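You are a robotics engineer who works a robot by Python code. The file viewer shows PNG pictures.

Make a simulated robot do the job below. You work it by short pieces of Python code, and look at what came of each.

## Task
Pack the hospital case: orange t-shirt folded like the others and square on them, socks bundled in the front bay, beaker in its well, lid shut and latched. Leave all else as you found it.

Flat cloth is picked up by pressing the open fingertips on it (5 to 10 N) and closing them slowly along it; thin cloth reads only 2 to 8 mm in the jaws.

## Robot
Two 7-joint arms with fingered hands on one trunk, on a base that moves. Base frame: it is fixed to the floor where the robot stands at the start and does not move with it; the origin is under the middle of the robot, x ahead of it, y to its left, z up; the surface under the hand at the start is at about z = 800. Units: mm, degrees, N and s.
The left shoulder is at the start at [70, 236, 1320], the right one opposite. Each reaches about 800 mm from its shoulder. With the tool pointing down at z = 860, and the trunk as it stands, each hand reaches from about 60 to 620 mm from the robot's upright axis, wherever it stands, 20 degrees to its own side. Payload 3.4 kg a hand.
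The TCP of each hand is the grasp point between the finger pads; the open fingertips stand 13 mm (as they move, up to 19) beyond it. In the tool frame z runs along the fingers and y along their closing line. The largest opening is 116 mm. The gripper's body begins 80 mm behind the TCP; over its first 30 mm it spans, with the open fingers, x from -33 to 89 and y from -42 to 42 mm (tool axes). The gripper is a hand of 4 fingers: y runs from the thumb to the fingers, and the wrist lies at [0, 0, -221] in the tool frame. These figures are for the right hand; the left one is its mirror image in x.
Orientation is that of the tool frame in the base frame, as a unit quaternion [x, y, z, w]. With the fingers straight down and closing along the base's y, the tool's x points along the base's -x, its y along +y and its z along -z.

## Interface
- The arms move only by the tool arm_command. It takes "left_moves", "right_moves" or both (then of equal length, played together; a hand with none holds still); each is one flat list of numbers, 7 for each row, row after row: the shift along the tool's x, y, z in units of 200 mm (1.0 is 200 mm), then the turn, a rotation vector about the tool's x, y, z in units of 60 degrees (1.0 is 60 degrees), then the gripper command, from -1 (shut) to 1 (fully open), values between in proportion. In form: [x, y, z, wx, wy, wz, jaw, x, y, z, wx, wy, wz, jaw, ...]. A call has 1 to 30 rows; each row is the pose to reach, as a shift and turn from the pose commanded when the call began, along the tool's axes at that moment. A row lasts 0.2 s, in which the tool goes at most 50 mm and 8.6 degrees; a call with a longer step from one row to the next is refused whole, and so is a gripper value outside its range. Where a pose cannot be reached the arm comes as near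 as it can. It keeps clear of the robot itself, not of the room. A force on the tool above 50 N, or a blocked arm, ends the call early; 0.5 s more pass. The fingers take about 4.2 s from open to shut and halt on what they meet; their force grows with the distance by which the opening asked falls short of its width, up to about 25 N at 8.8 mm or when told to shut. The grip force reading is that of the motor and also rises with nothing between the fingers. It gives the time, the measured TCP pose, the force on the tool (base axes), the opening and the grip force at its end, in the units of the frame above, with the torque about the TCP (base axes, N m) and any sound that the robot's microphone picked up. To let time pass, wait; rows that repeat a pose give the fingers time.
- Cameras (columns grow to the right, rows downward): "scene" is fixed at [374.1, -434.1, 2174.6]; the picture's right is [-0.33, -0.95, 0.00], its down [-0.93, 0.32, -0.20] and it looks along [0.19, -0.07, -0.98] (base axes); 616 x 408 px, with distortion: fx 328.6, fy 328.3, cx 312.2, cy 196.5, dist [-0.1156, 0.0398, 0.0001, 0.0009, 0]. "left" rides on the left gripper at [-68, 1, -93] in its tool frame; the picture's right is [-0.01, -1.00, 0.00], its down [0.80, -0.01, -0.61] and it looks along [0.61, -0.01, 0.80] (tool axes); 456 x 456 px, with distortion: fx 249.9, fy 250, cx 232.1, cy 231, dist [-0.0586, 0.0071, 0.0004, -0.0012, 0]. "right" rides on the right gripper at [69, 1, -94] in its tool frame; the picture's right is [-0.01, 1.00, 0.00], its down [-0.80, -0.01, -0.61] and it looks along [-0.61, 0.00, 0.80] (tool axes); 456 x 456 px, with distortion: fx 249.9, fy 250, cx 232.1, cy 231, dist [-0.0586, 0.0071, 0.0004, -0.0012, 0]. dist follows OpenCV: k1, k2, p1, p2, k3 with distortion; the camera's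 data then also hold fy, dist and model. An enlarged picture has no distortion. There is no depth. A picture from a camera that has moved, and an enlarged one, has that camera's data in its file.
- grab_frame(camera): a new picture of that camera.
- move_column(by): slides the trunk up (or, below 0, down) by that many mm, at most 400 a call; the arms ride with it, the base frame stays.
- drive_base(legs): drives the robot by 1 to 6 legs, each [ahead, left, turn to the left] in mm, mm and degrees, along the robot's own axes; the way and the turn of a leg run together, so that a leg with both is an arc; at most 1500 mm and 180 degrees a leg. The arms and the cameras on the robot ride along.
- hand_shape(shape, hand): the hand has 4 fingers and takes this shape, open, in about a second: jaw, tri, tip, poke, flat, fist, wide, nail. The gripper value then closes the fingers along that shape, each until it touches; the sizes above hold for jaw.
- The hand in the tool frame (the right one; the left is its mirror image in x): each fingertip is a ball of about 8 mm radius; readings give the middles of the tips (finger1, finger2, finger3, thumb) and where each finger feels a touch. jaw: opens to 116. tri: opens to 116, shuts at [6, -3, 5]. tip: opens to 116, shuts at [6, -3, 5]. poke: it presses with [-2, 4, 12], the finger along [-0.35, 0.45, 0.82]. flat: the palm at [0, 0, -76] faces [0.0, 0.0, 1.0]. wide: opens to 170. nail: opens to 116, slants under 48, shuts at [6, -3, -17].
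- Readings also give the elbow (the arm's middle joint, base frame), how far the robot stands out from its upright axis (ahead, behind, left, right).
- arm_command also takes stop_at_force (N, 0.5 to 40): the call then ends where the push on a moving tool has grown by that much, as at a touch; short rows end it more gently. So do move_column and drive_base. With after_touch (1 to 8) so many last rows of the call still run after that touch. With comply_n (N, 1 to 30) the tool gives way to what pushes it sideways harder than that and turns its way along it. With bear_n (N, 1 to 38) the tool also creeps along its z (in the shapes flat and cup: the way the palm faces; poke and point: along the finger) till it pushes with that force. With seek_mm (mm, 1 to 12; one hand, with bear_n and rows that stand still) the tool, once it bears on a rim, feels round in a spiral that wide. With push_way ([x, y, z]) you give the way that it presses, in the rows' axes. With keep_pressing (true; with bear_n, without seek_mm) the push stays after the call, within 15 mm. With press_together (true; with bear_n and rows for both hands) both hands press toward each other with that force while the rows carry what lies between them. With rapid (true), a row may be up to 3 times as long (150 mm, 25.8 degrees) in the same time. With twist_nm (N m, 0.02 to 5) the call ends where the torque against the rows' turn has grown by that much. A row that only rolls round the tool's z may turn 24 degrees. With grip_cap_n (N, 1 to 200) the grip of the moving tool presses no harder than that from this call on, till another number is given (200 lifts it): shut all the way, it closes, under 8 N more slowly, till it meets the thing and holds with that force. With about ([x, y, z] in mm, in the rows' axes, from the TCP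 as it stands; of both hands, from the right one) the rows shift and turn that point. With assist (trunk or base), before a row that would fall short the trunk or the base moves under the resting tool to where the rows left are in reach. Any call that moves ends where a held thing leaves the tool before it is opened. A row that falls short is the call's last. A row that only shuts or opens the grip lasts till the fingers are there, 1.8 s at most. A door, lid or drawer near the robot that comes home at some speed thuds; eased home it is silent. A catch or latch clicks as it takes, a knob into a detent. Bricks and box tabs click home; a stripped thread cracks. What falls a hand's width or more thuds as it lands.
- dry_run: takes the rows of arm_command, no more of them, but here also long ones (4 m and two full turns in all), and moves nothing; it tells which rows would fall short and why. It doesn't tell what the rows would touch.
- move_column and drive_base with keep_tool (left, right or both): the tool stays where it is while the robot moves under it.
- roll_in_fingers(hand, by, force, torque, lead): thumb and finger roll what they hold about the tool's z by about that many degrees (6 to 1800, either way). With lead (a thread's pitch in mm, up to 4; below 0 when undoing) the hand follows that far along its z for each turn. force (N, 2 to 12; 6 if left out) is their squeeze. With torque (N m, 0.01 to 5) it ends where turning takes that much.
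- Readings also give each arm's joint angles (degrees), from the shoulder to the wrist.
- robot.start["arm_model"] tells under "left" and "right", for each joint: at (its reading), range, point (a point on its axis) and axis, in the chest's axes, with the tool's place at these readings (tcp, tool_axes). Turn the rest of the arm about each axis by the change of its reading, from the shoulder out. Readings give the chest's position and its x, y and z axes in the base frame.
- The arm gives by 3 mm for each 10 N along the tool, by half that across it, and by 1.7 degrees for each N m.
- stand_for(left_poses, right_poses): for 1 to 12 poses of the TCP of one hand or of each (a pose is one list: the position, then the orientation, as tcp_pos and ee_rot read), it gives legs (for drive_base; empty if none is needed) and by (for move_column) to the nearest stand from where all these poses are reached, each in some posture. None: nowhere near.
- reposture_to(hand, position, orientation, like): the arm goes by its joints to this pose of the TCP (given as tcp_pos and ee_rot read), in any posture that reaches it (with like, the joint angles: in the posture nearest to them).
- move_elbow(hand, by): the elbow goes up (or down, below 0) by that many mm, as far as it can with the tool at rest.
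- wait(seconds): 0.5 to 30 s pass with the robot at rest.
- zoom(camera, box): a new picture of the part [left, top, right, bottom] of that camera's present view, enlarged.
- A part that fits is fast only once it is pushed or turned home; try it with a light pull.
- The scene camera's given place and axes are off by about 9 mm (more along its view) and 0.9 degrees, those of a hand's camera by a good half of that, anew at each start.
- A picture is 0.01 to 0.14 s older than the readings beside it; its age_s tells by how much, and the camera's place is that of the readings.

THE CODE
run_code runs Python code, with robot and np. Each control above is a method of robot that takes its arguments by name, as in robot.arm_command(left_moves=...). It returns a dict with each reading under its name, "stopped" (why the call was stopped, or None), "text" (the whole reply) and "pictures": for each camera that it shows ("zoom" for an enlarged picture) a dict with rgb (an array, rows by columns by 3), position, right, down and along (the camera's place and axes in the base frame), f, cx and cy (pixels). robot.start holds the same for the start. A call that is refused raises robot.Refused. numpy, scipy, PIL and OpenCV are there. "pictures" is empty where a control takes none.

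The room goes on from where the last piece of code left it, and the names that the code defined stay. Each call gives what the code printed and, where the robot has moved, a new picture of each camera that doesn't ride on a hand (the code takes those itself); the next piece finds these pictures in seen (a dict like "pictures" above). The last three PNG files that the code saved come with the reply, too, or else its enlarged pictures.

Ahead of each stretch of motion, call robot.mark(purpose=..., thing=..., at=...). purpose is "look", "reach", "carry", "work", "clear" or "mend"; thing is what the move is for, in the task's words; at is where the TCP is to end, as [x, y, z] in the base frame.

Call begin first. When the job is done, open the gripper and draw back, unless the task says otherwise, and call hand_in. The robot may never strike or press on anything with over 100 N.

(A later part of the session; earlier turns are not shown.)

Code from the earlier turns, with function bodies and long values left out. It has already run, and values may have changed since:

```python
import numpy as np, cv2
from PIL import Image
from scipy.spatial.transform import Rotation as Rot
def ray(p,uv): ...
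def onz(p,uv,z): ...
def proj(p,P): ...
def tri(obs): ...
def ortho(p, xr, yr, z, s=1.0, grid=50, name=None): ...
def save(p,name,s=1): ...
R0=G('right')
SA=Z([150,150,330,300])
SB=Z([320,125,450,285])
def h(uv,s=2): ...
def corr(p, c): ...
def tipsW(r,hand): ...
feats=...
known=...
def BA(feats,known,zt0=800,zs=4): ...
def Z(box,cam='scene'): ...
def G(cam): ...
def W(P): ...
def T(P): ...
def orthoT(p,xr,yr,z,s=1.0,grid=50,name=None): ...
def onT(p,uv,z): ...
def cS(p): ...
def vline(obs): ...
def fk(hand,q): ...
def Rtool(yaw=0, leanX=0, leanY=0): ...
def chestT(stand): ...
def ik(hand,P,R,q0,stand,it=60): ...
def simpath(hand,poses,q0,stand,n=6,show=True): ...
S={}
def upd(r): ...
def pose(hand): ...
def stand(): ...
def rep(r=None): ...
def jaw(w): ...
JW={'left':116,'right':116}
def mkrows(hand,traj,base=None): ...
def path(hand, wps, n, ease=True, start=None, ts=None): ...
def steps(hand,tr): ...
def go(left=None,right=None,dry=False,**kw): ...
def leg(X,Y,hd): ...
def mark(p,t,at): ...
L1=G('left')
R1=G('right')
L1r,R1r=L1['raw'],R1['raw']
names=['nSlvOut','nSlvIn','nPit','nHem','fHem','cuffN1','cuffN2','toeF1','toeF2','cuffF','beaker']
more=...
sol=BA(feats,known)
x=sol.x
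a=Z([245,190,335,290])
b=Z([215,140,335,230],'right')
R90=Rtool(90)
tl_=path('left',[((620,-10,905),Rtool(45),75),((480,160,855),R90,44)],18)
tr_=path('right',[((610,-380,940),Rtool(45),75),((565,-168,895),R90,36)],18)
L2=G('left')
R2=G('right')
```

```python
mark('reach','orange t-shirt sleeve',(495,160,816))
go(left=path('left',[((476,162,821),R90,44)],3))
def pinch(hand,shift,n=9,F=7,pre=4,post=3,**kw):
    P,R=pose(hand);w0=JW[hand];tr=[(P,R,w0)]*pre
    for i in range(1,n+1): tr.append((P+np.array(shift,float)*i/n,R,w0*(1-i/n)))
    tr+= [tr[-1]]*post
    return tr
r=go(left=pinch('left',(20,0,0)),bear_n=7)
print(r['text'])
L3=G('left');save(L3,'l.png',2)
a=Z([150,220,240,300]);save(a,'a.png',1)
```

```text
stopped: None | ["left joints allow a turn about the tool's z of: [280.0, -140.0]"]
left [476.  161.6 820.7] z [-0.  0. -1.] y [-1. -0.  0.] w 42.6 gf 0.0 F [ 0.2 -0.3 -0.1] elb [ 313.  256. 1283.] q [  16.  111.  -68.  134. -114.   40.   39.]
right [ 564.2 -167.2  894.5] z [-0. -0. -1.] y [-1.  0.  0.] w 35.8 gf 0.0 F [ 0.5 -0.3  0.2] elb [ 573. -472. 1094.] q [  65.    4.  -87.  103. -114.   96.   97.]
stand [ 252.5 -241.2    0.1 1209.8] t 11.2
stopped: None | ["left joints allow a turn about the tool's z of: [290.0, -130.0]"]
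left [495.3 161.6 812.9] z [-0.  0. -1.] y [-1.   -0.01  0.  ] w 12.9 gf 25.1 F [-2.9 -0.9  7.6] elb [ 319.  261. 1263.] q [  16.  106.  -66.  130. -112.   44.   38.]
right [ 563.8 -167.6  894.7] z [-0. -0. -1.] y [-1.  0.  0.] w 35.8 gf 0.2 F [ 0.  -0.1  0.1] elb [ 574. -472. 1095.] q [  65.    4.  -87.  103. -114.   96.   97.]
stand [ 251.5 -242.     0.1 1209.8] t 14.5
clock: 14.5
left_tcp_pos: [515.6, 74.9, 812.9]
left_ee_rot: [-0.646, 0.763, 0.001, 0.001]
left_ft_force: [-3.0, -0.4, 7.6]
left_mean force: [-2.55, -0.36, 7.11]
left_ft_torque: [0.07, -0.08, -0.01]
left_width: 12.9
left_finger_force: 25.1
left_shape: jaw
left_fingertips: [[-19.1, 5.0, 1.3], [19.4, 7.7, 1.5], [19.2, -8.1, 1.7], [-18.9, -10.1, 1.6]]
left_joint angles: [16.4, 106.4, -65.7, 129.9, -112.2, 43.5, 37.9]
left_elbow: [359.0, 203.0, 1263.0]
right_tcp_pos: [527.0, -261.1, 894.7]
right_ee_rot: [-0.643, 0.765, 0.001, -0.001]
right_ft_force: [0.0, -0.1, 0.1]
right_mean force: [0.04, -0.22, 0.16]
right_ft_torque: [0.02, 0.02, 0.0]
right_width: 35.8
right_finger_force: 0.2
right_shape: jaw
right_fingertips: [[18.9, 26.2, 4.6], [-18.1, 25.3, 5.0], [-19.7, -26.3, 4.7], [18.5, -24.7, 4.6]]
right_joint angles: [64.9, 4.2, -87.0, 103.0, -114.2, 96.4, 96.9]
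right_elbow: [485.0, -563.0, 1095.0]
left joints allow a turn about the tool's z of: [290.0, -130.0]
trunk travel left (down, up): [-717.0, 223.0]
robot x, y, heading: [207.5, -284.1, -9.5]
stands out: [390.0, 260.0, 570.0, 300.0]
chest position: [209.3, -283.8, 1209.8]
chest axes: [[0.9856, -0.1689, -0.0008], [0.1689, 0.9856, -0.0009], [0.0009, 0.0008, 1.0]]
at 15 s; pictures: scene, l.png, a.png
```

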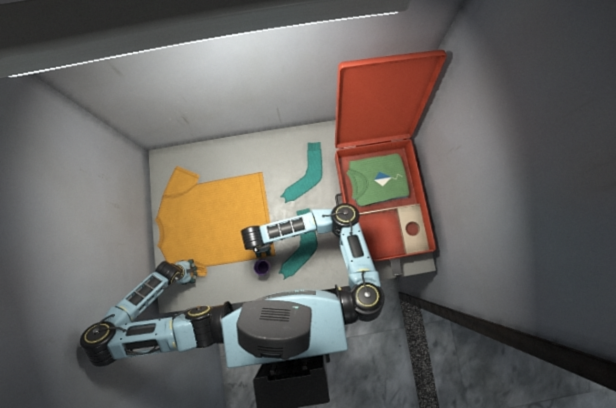

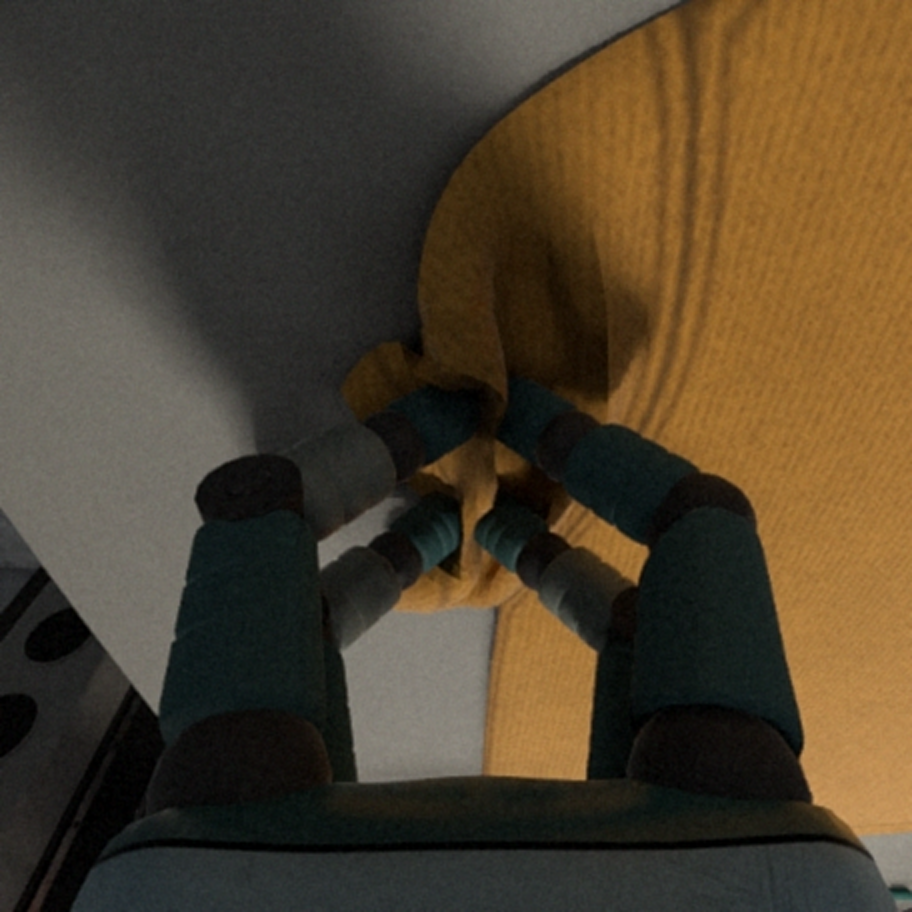

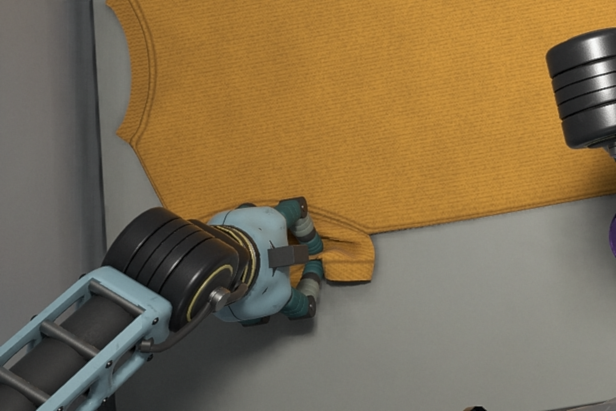

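```python
def shirtview(name='a.png',z=803,xr=(380,1020),yr=(-280,340),s=1.5):
    a=Z([145,155,300,305]);orthoT(a,xr,yr,z,s,name=name);return a
a=shirtview()
orthoT(cS(SA),(380,1020),(-280,340),803,1.5,name='b.png');
```

```text
at 15 s; pictures: a.png, b.png
```

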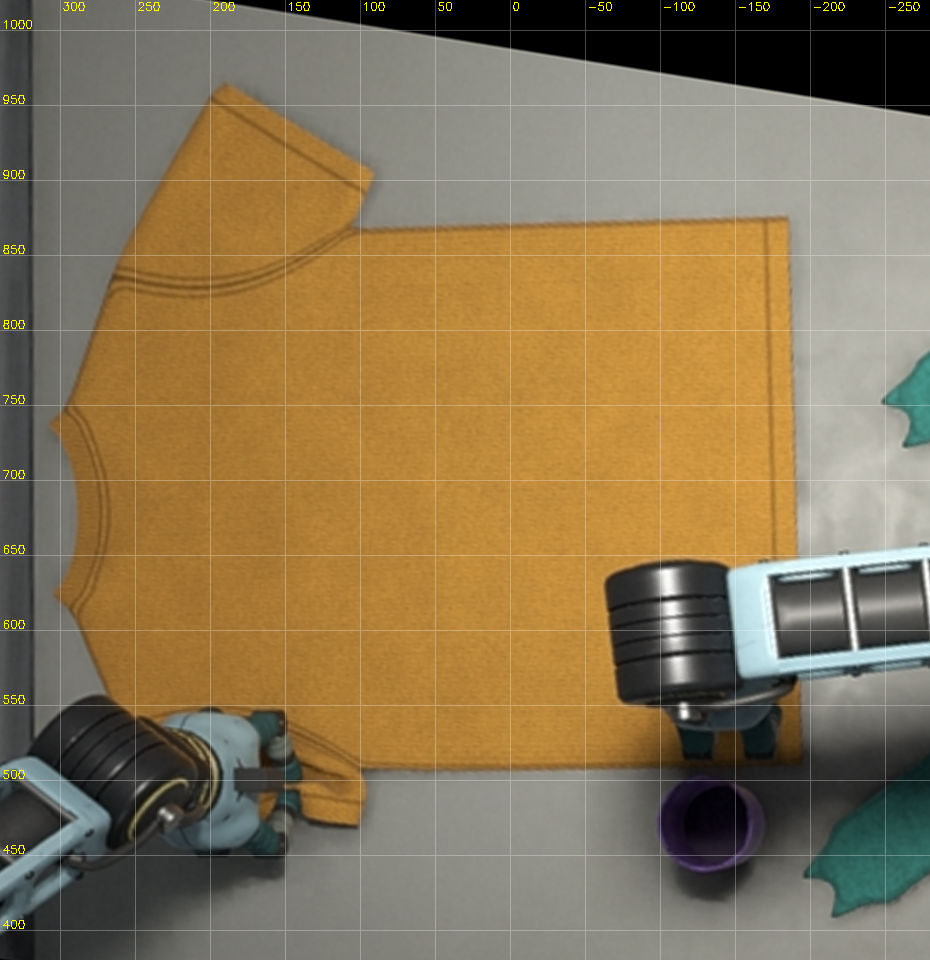

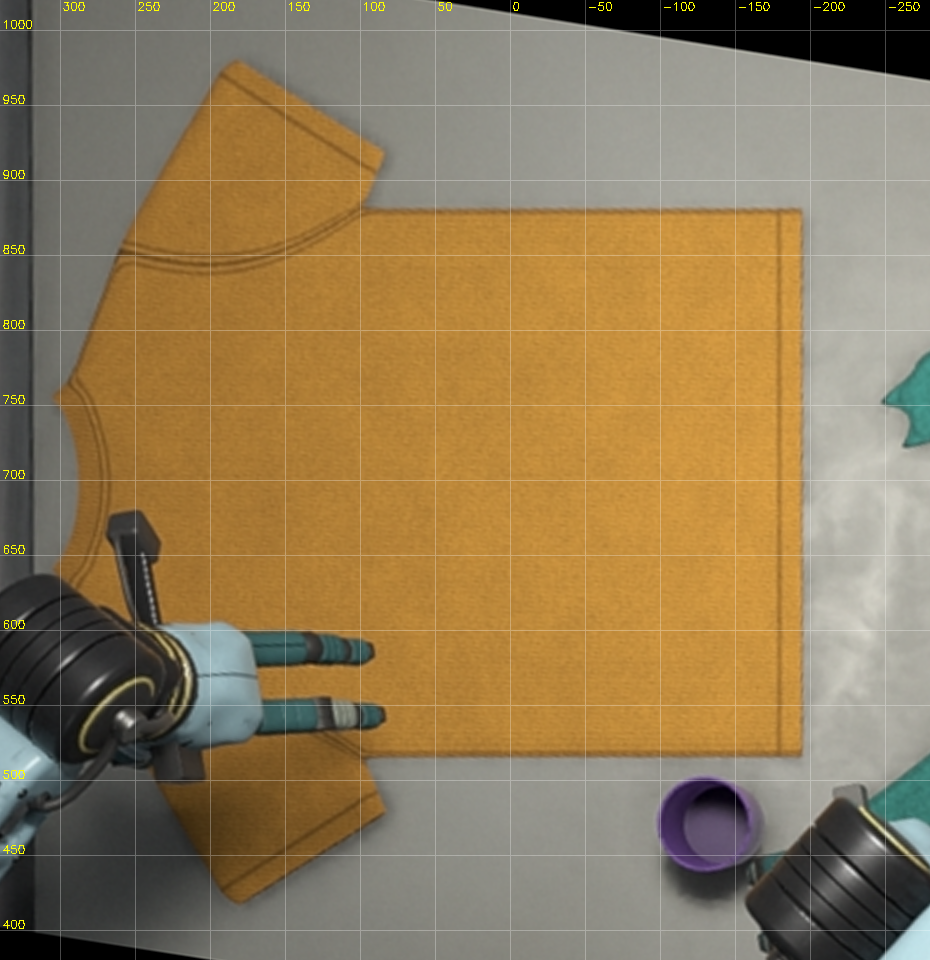

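```python
R3=G('right');orthoT(R3,(440,640),(-280,-80),803,3,grid=20,name='a.png')
mark('reach','orange t-shirt hem corner',(541,-196,815))
R115=Rtool(115)
go(right=path('right',[((545,-194,868),R115,26),((541,-196,822),R115,23)],8))
R4=G('right');save(R4,'r.png',2)
print(T(tipsW(S,'right')))
```

```text
stopped: None | ["right joints allow a turn about the tool's z of: [130.0, -250.0]"]
left [495.2 161.5 813. ] z [-0.  0. -1.] y [-1.   -0.01  0.  ] w 12.9 gf 25.0 F [-0.9 -0.7  5.4] elb [ 319.  260. 1264.] q [  16.  106.  -66.  130. -112.   43.   38.]
right [ 541.7 -196.3  822. ] z [ 0.01  0.   -1.  ] y [-0.91 -0.42 -0.01] w 21.3 gf 0.0 F [0.1 0.3 0.1] elb [ 564. -499. 1077.] q [  62.   10.  -98.  106. -121.   86.   74.]
stand [ 252.  -241.9    0.1 1209.8] t 16.7
[[ 533.2  -221.66  817.11]
 [ 516.34 -187.05  816.58]
 [ 549.62 -170.15  817.09]
 [ 567.45 -205.2   817.12]]
at 17 s; pictures: scene, a.png, r.png
```

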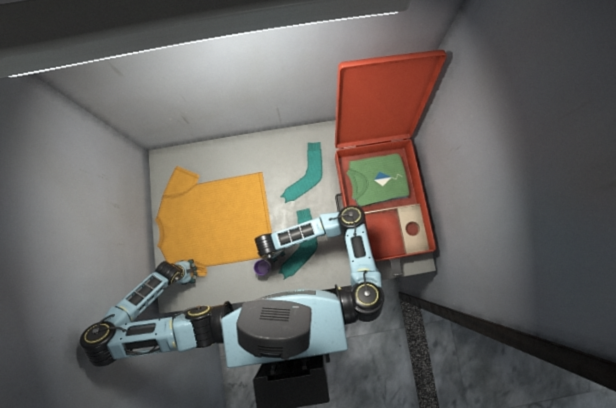

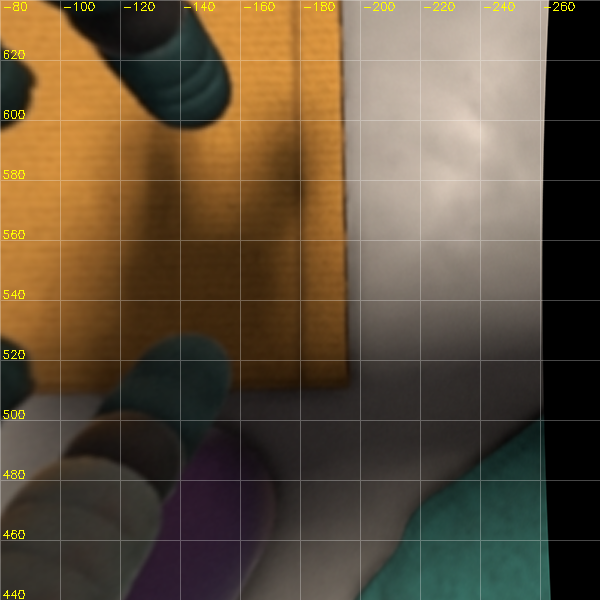

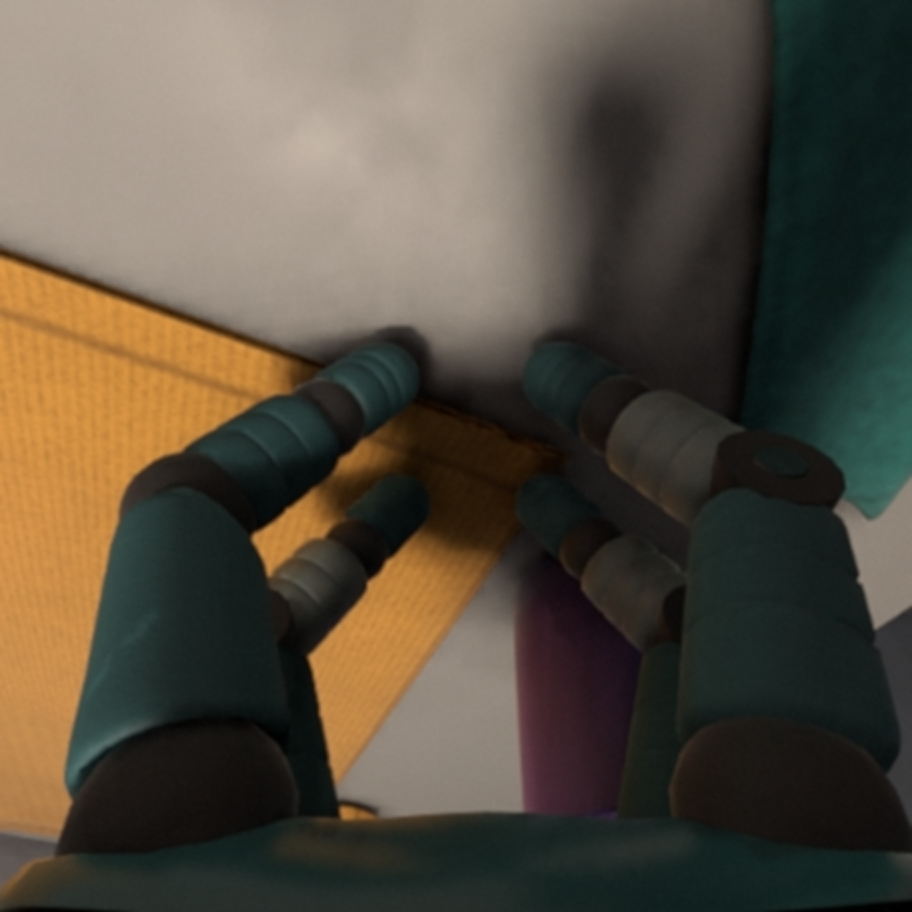

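```python
def pinch(hand,shift,n=8,pre=5,post=3,lead=2):
    P,R=pose(hand);w0=JW[hand];tr=[(P,R,w0)]*pre
    for i in range(1,n+lead+1): tr.append((P+np.array(shift,float)*min(i,n)/n,R,w0*(1-max(0,i-lead)/n)))
    tr+= [tr[-1]]*post
    return tr
r=go(right=pinch('right',(12,5.5,0),n=6,lead=1),bear_n=7)
print(S['right_fingertips'])
R5=G('right');save(R5,'r.png',2)
a=shirtview()
```

```text
stopped: None | ["right joints allow a turn about the tool's z of: [130.0, -250.0]"]
left [495.1 161.4 813. ] z [ 0.  0. -1.] y [-1.   -0.01 -0.  ] w 12.9 gf 24.9 F [-0.8 -0.3  4.9] elb [ 319.  261. 1263.] q [  16.  106.  -66.  130. -112.   43.   38.]
right [ 553.  -190.5  814.7] z [ 0. -0. -1.] y [-0.91 -0.42 -0.  ] w 0.0 gf 25.3 F [-1.1 -1.1  7.2] elb [ 564. -493. 1076.] q [  62.    8.  -98.  102. -120.   85.   72.]
stand [ 251.3 -242.1    0.1 1209.8] t 20.6
[[19.7, 5.2, 5.7], [-19.1, 7.9, 3.2], [-18.4, -7.0, 2.6], [19.3, -6.0, 5.2]]
at 21 s; pictures: scene, r.png, a.png
```

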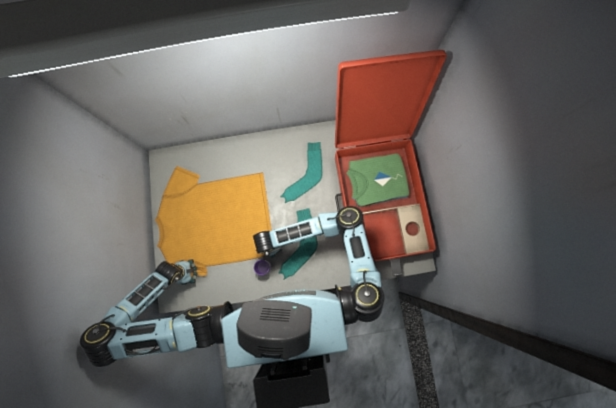

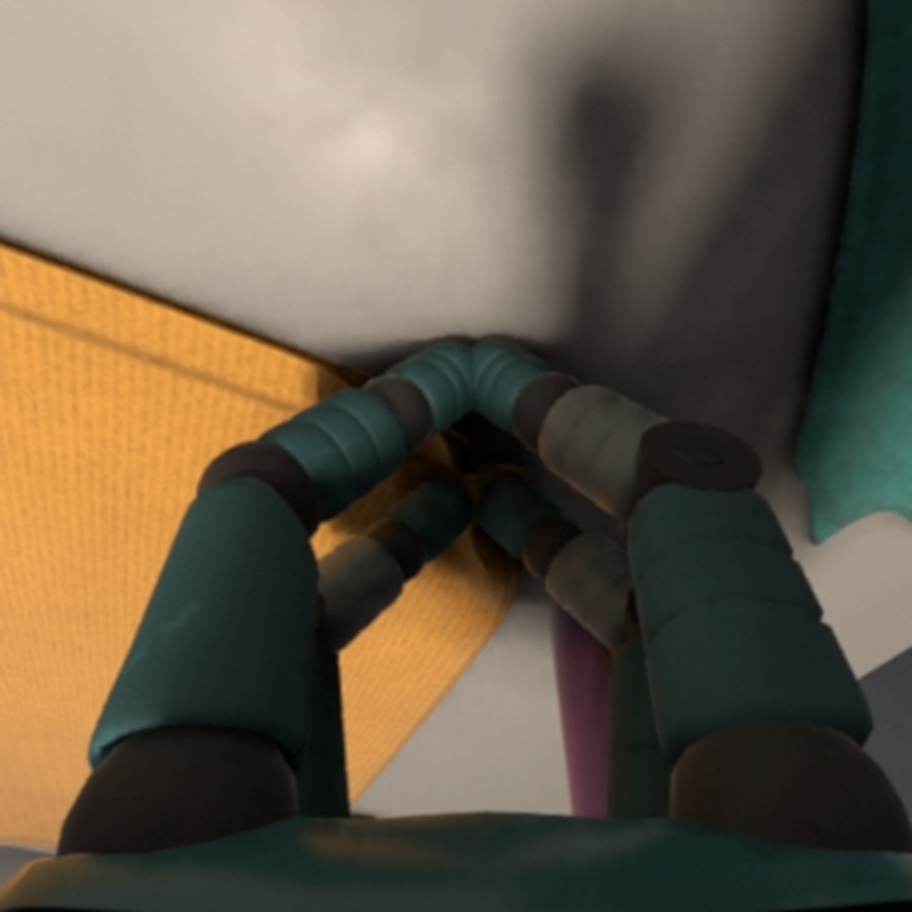

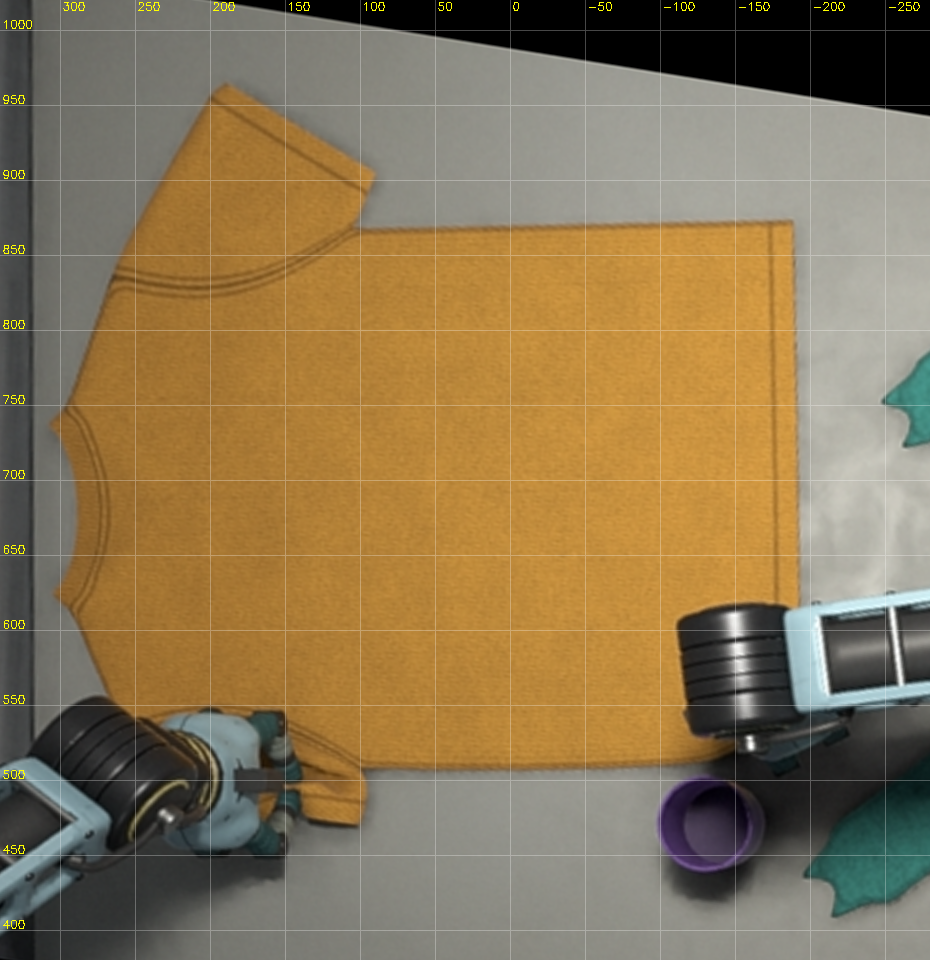

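```python
def tcp_for(P,R,off): return np.array(P,float)-R.apply(off)
def arc(hand,off,Pend,Rend,peak,n,w=0,rpow=1.0):
    P0,R0=pose(hand);A=P0+R0.apply(off);B=np.array(Pend,float);rv=(Rend*R0.inv()).as_rotvec();tr=[]
    for i in range(1,n+1):
        u=i/n;u=u-0.4*np.sin(2*np.pi*u)/(2*np.pi)
        s=0.65*(1-np.cos(np.pi*u))/2+0.35*u
        P=A+(B-A)*s;P[2]+=peak*np.sin(np.pi*u)
        R=Rot.from_rotvec(rv*u**rpow)*R0
        tr.append((tcp_for(P,R,off),R,w))
    return tr
tl_=arc('left',(0,0,5),(678,163,830),Rtool(90,20),68,18)
tr_=arc('right',(-19,0,5),(633,-174,826),Rtool(92,20),32,18)
go(tl_,tr_,dry=True)
mark('work','orange t-shirt',tl_[-1][0])
go(tl_,tr_)
a=shirtview();L4=G('left');R4=G('right');save(L4,'l.png',2);save(R4,'r.png',2)
```

```text
[('left', (np.float64(19.8), np.float64(1.6))), ('right', (np.float64(9.2), np.float64(2.4)))]
every row is in reach
stopped: None | ["left joints allow a turn about the tool's z of: [180.0, -160.0]", "right joints allow a turn about the tool's z of: [110.0, -230.0]"]
left [680.  162.8 832.1] z [-0.34 -0.   -0.94] y [-0.94  0.    0.34] w 12.6 gf 25.1 F [-0.3 -0.5  1.1] elb [ 455.  200. 1090.] q [  42.   54.  -48.   75. -111.  103.   12.]
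right [ 636.3 -192.8  828.5] z [-0.34 -0.   -0.94] y [-0.94 -0.04  0.34] w 0.0 gf 25.0 F [ 0.4 -0.3  1.1] elb [ 568. -461. 1084.] q [ 62.   2. -85.  68. -99.  92.  64.]
stand [ 254.1 -241.3    0.1 1209.8] t 24.7
at 25 s; pictures: scene, a.png, l.png, r.png
```

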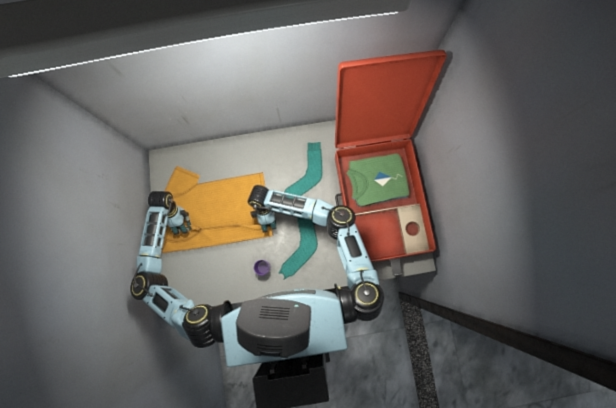

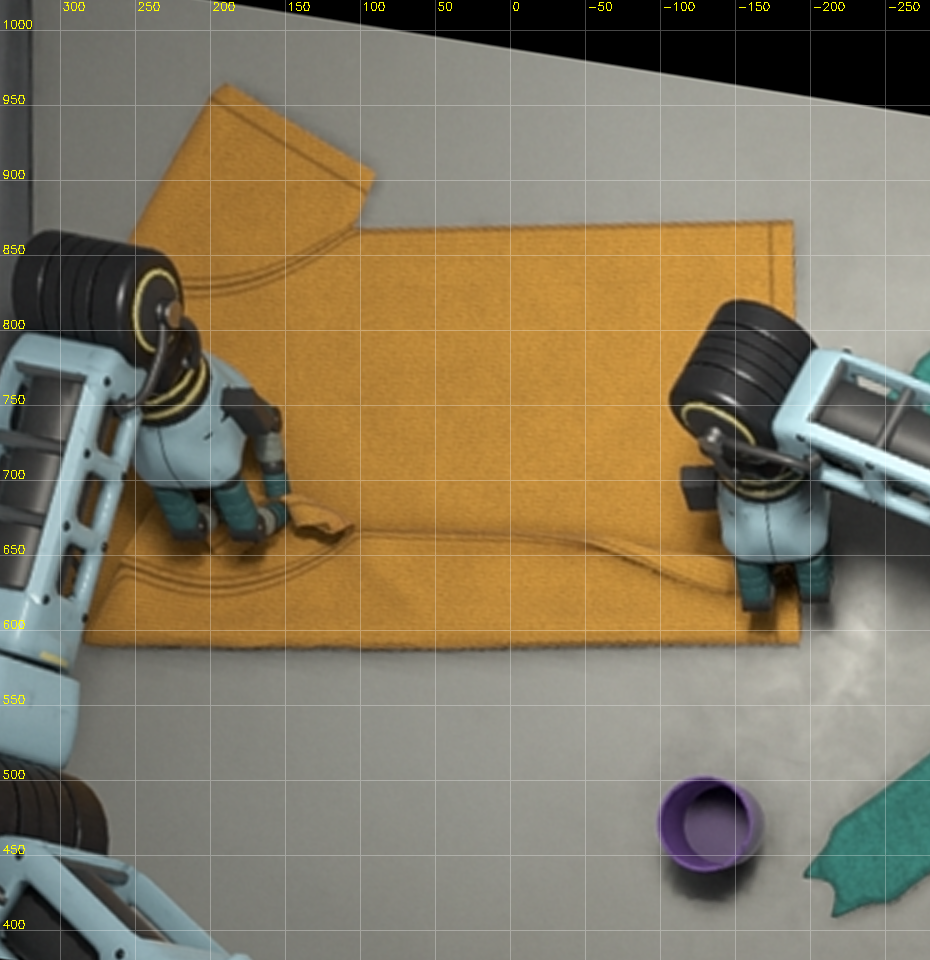

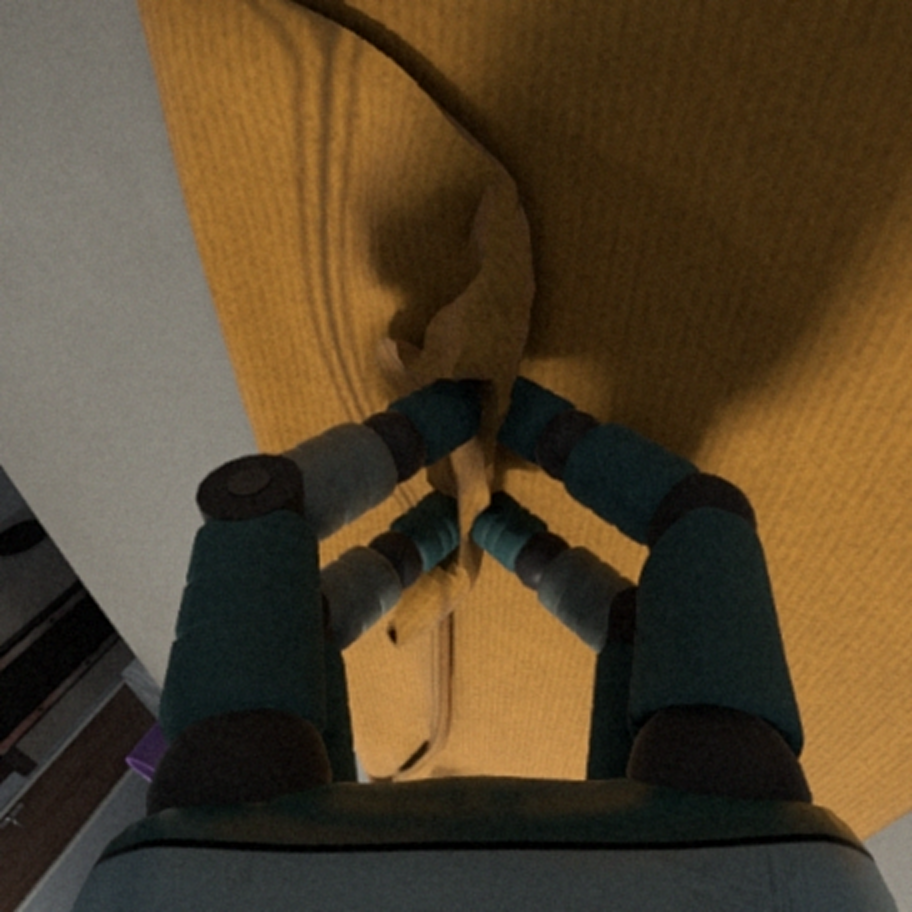

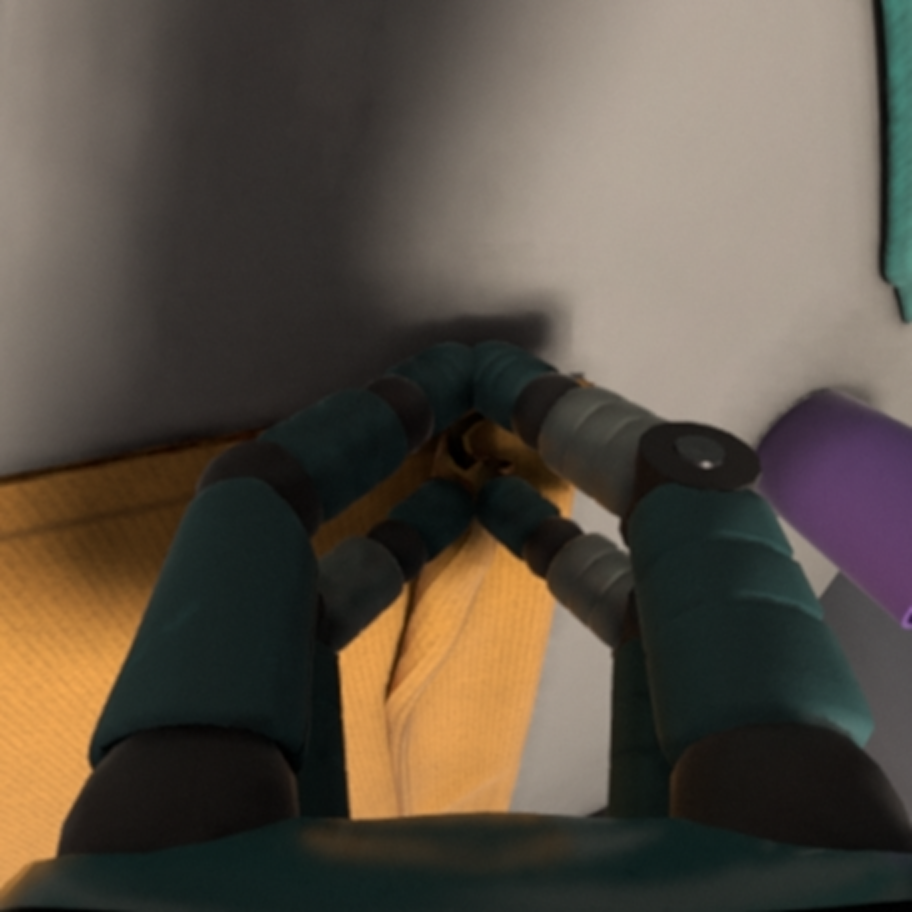

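```python
def release(hand,d,wopen,lift,Rend=None,n0=4,n1=6,n2=5,dz=-3):
    P,R=pose(hand);d=np.array(d,float);u=d/np.linalg.norm(d);tr=[]
    tr.append((P+[0,0,dz/2],R,wopen*0.5))
    for i in range(1,n0): tr.append((P+[0,0,dz]+u*wopen*0.35*max(0,i-1)/(n0-2),R,wopen))
    Pa=tr[-1][0]
    for i in range(1,n1+1): tr.append((Pa+d*i/n1,R,wopen))
    Pb=tr[-1][0];Rend=Rend or R;rv=(Rend*R.inv()).as_rotvec()
    for i in range(1,n2+1): tr.append((Pb+np.array(lift,float)*i/n2,Rot.from_rotvec(rv*i/n2)*R,wopen))
    return tr
tl_=release('left',(52,0,0),26,(25,0,55),R90)
tr_=release('right',(28,0,0),22,(30,0,55),R90)
go(tl_,tr_,dry=True)
mark('clear','orange t-shirt',tl_[-1][0])
go(tl_,tr_)
a=shirtview();L4=G('left');R4=G('right');save(L4,'l.png',2);save(R4,'r.png',2)
```

```text
[('left', (np.float64(12.1), np.float64(4.0))), ('right', (np.float64(12.5), np.float64(4.0)))]
every row is in reach
stopped: None | ["left joints allow a turn about the tool's z of: [180.0, -180.0]", "right joints allow a turn about the tool's z of: [120.0, -240.0]"]
left [766.5 162.9 884.5] z [-0. -0. -1.] y [-1.  0.  0.] w 25.2 gf 0.0 F [-0.8 -0.6 -0.1] elb [ 462.  205. 1107.] q [  47.   56.  -45.   79. -114.   92.   13.]
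right [ 701.6 -192.6  880.6] z [-0. -0. -1.] y [-1. -0.  0.] w 21.3 gf 0.1 F [-0.2 -0.1 -0.2] elb [ 585. -476. 1122.] q [  71.    5.  -86.   78. -109.   88.   73.]
stand [ 254.1 -241.3    0.1 1209.8] t 28.6
at 29 s; pictures: scene, a.png, l.png, r.png
```

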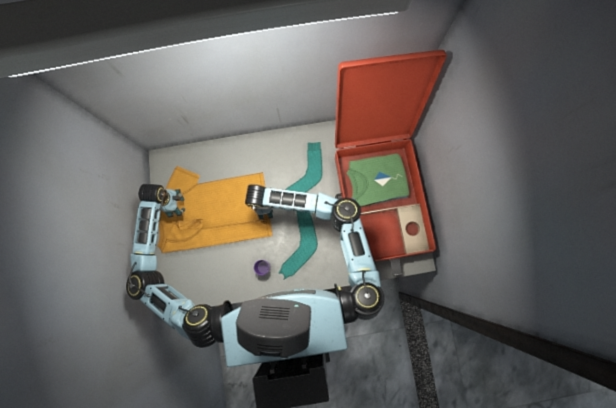

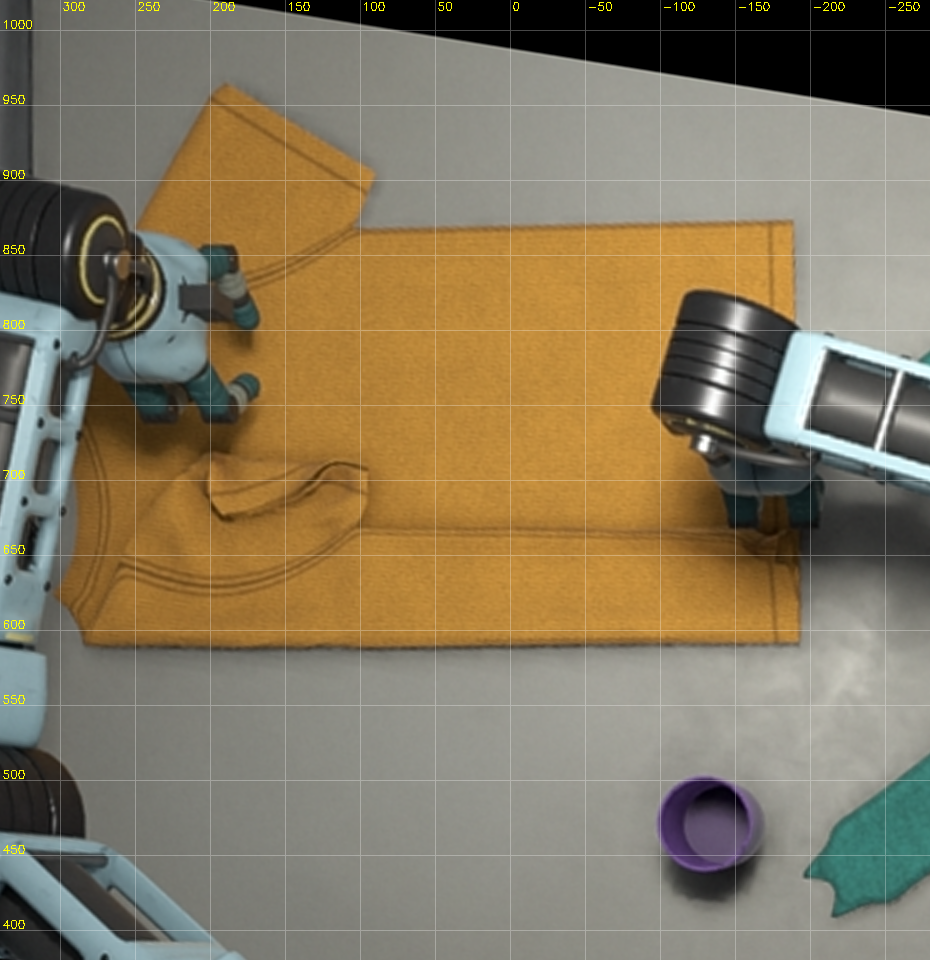

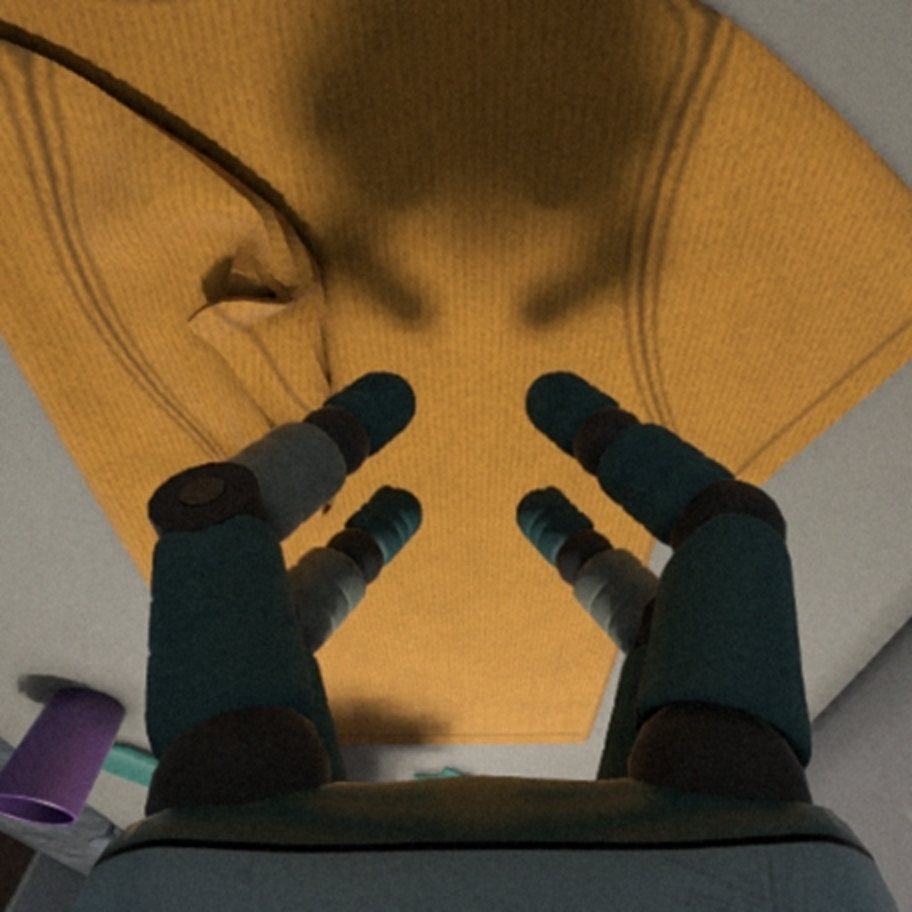

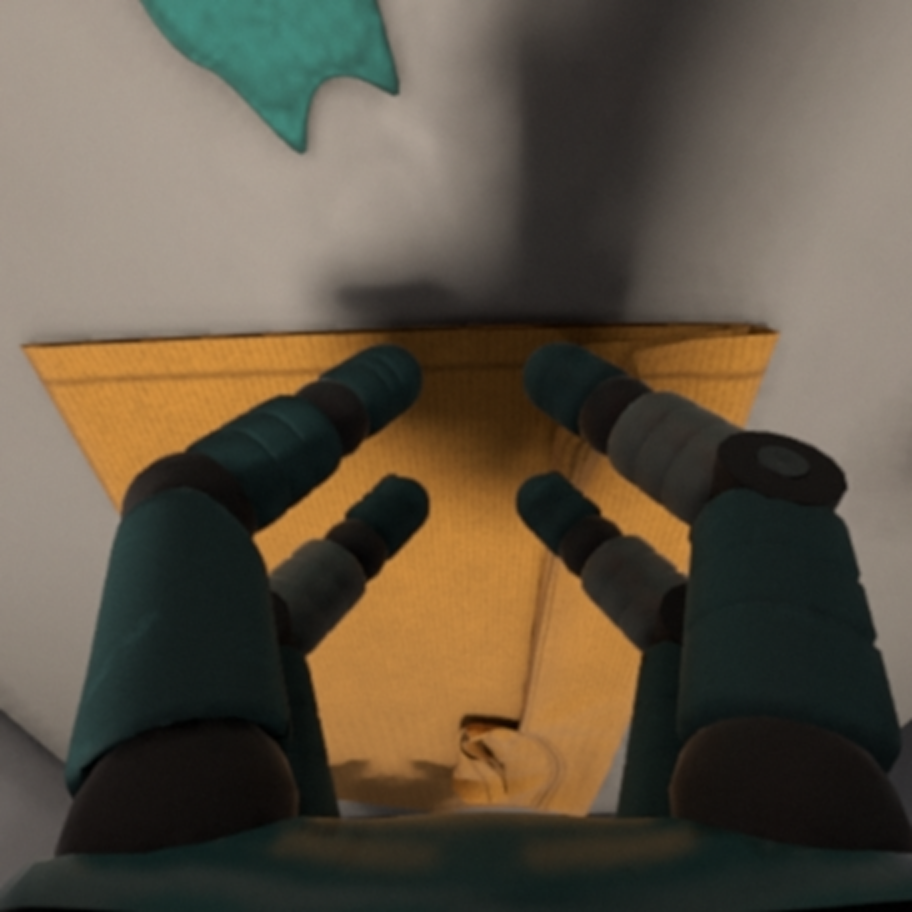

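```python
mark('reach','orange t-shirt',(925,170,815))
r=upd(robot.drive_base(legs=[leg(345,-243,0)]));print(r['stopped'])
r=upd(robot.move_column(by=-40));rep(r)
R59=Rtool(59)
tl_=path('left',[((915,169,840),Rtool(64),23),((925,170,823),R59,23)],7)
tr_=path('right',[((838,-168,838),R90,23),((848,-162,823),R90,23)],7)
r=go(tl_,tr_,dry=True)
```

```text
None
stopped: None | []
left [858.2 160.6 845.5] z [-0. -0. -1.] y [-1.  0.  0.] w 25.2 gf 0.1 F [0.1 0.3 0.1] elb [ 553.  203. 1068.] q [  47.   56.  -45.   79. -114.   92.   13.]
right [ 792.9 -195.   840.9] z [-0. -0. -1.] y [-1.  0.  0.] w 21.3 gf 0.0 F [0.5 0.1 0.1] elb [ 675. -478. 1082.] q [  71.    5.  -86.   78. -109.   88.   73.]
stand [ 345.1 -243.1   -0.  1170.1] t 31.7
[('left', (np.float64(14.8), np.float64(6.7))), ('right', (np.float64(14.3), np.float64(0.0)))]
every row is in reach
at 32 s; pictures: scene
```

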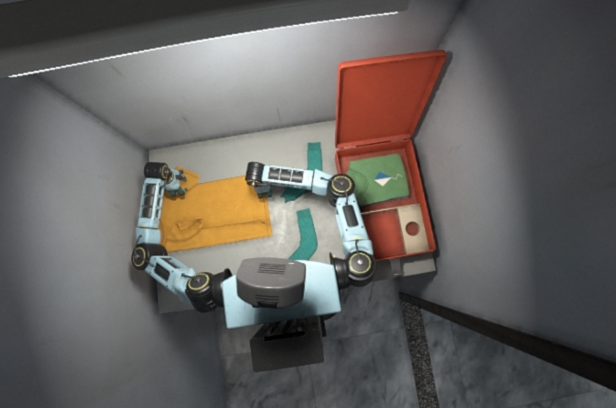

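```python
go(tl_,tr_)
L4=G('left');R4=G('right')
def showtips(p,hand,xr,yr,z,name,s=3,grid=20):
    im=orthoT(p,xr,yr,z,s,grid=grid)
    for P in T(tipsW(S,hand)): cv2.circle(im,(int((yr[1]-P[1])*s),int((xr[1]-P[0])*s)),int(4*s),(255,0,0),2)
    Image.fromarray(im).save(name)
showtips(L4,'left',(830,1010),(60,260),803,'l.png');showtips(R4,'right',(760,940),(-260,-60),803,'r.png')
```

```text
stopped: None | ["left joints allow a turn about the tool's z of: [140.0, -210.0]", "right joints allow a turn about the tool's z of: [120.0, -230.0]"]
left [925.2 170.  822. ] z [-0.  0. -1.] y [-0.86  0.52  0.  ] w 23.0 gf 0.0 F [ 0.3 -0.1  0.4] elb [ 619.  147. 1074.] q [  60.   40.  -52.   48. -118.   87.  -30.]
right [ 848.2 -162.1  822.6] z [-0. -0. -1.] y [-1.  0.  0.] w 22.4 gf 0.1 F [ 0.1 -0.2  0.2] elb [ 666. -407. 1089.] q [  72.  -10.  -86.   48. -108.   84.   59.]
stand [ 345.7 -242.9   -0.  1170.1] t 33.8
at 34 s; pictures: scene, l.png, r.png
```

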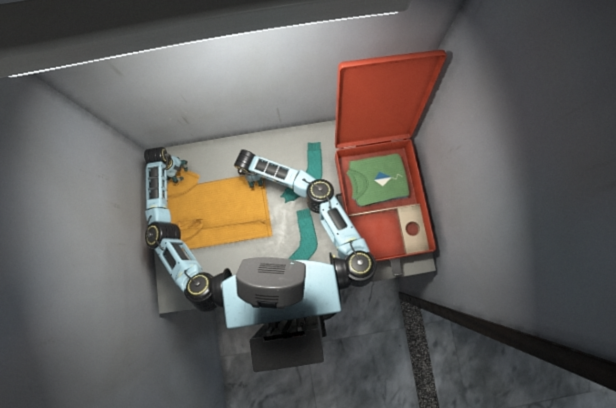

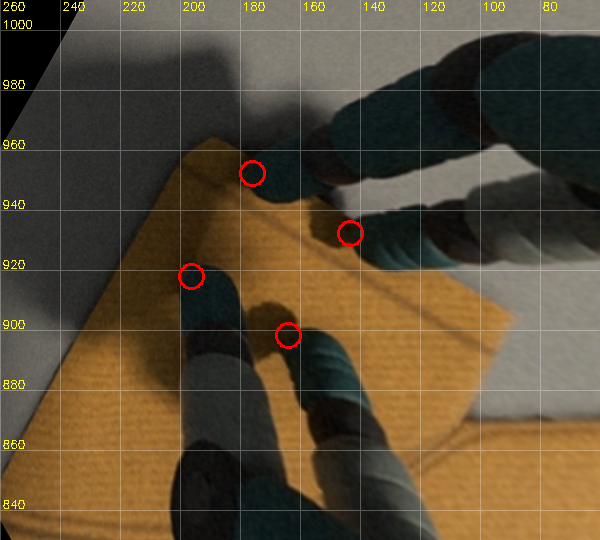

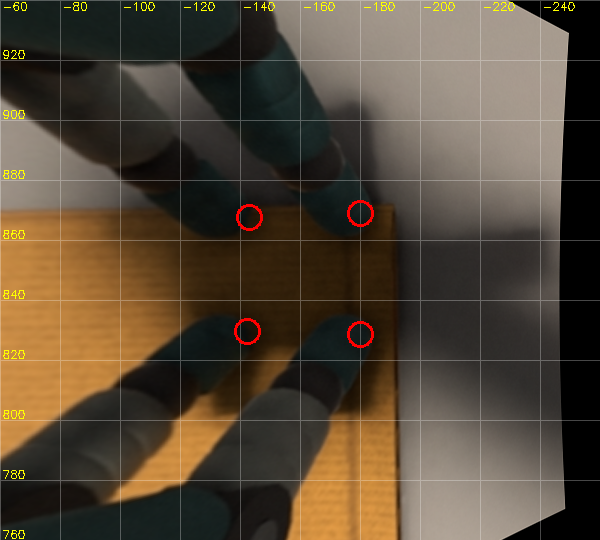

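```python
r=go(left=pinch('left',(-11,6.6,0),n=6,lead=1),right=pinch('right',(-13,0,0),n=6,lead=1),bear_n=7)
print(S['left_fingertips'],S['right_fingertips'])
a=shirtview();L4=G('left');R4=G('right');save(L4,'l.png',2);save(R4,'r.png',2)
```

```text
stopped: None | ["left joints allow a turn about the tool's z of: [140.0, -210.0]", "right joints allow a turn about the tool's z of: [110.0, -230.0]"]
left [914.1 175.5 812.4] z [ 0.  0. -1.] y [-0.86  0.52 -0.  ] w 14.3 gf 24.5 F [ 1.7 -1.8  6.9] elb [ 608.  157. 1069.] q [  58.   42.  -52.   51. -118.   86.  -30.]
right [ 835.7 -162.5  812. ] z [-0.  0. -1.] y [-1.  0.  0.] w 14.6 gf 25.7 F [1.9 0.4 7.3] elb [ 666. -414. 1082.] q [  70.   -9.  -87.   52. -109.   83.   61.]
stand [ 344.2 -244.1   -0.  1170.2] t 37.1
[[-18.8, 6.1, 0.0], [19.0, 7.5, 1.3], [19.0, -7.6, 1.1], [-19.5, -9.1, 1.3]] [[20.4, 6.8, 0.3], [-19.4, 7.0, 1.0], [-19.1, -8.7, 0.7], [19.2, -9.9, 1.3]]
at 37 s; pictures: scene, a.png, l.png, r.png
```

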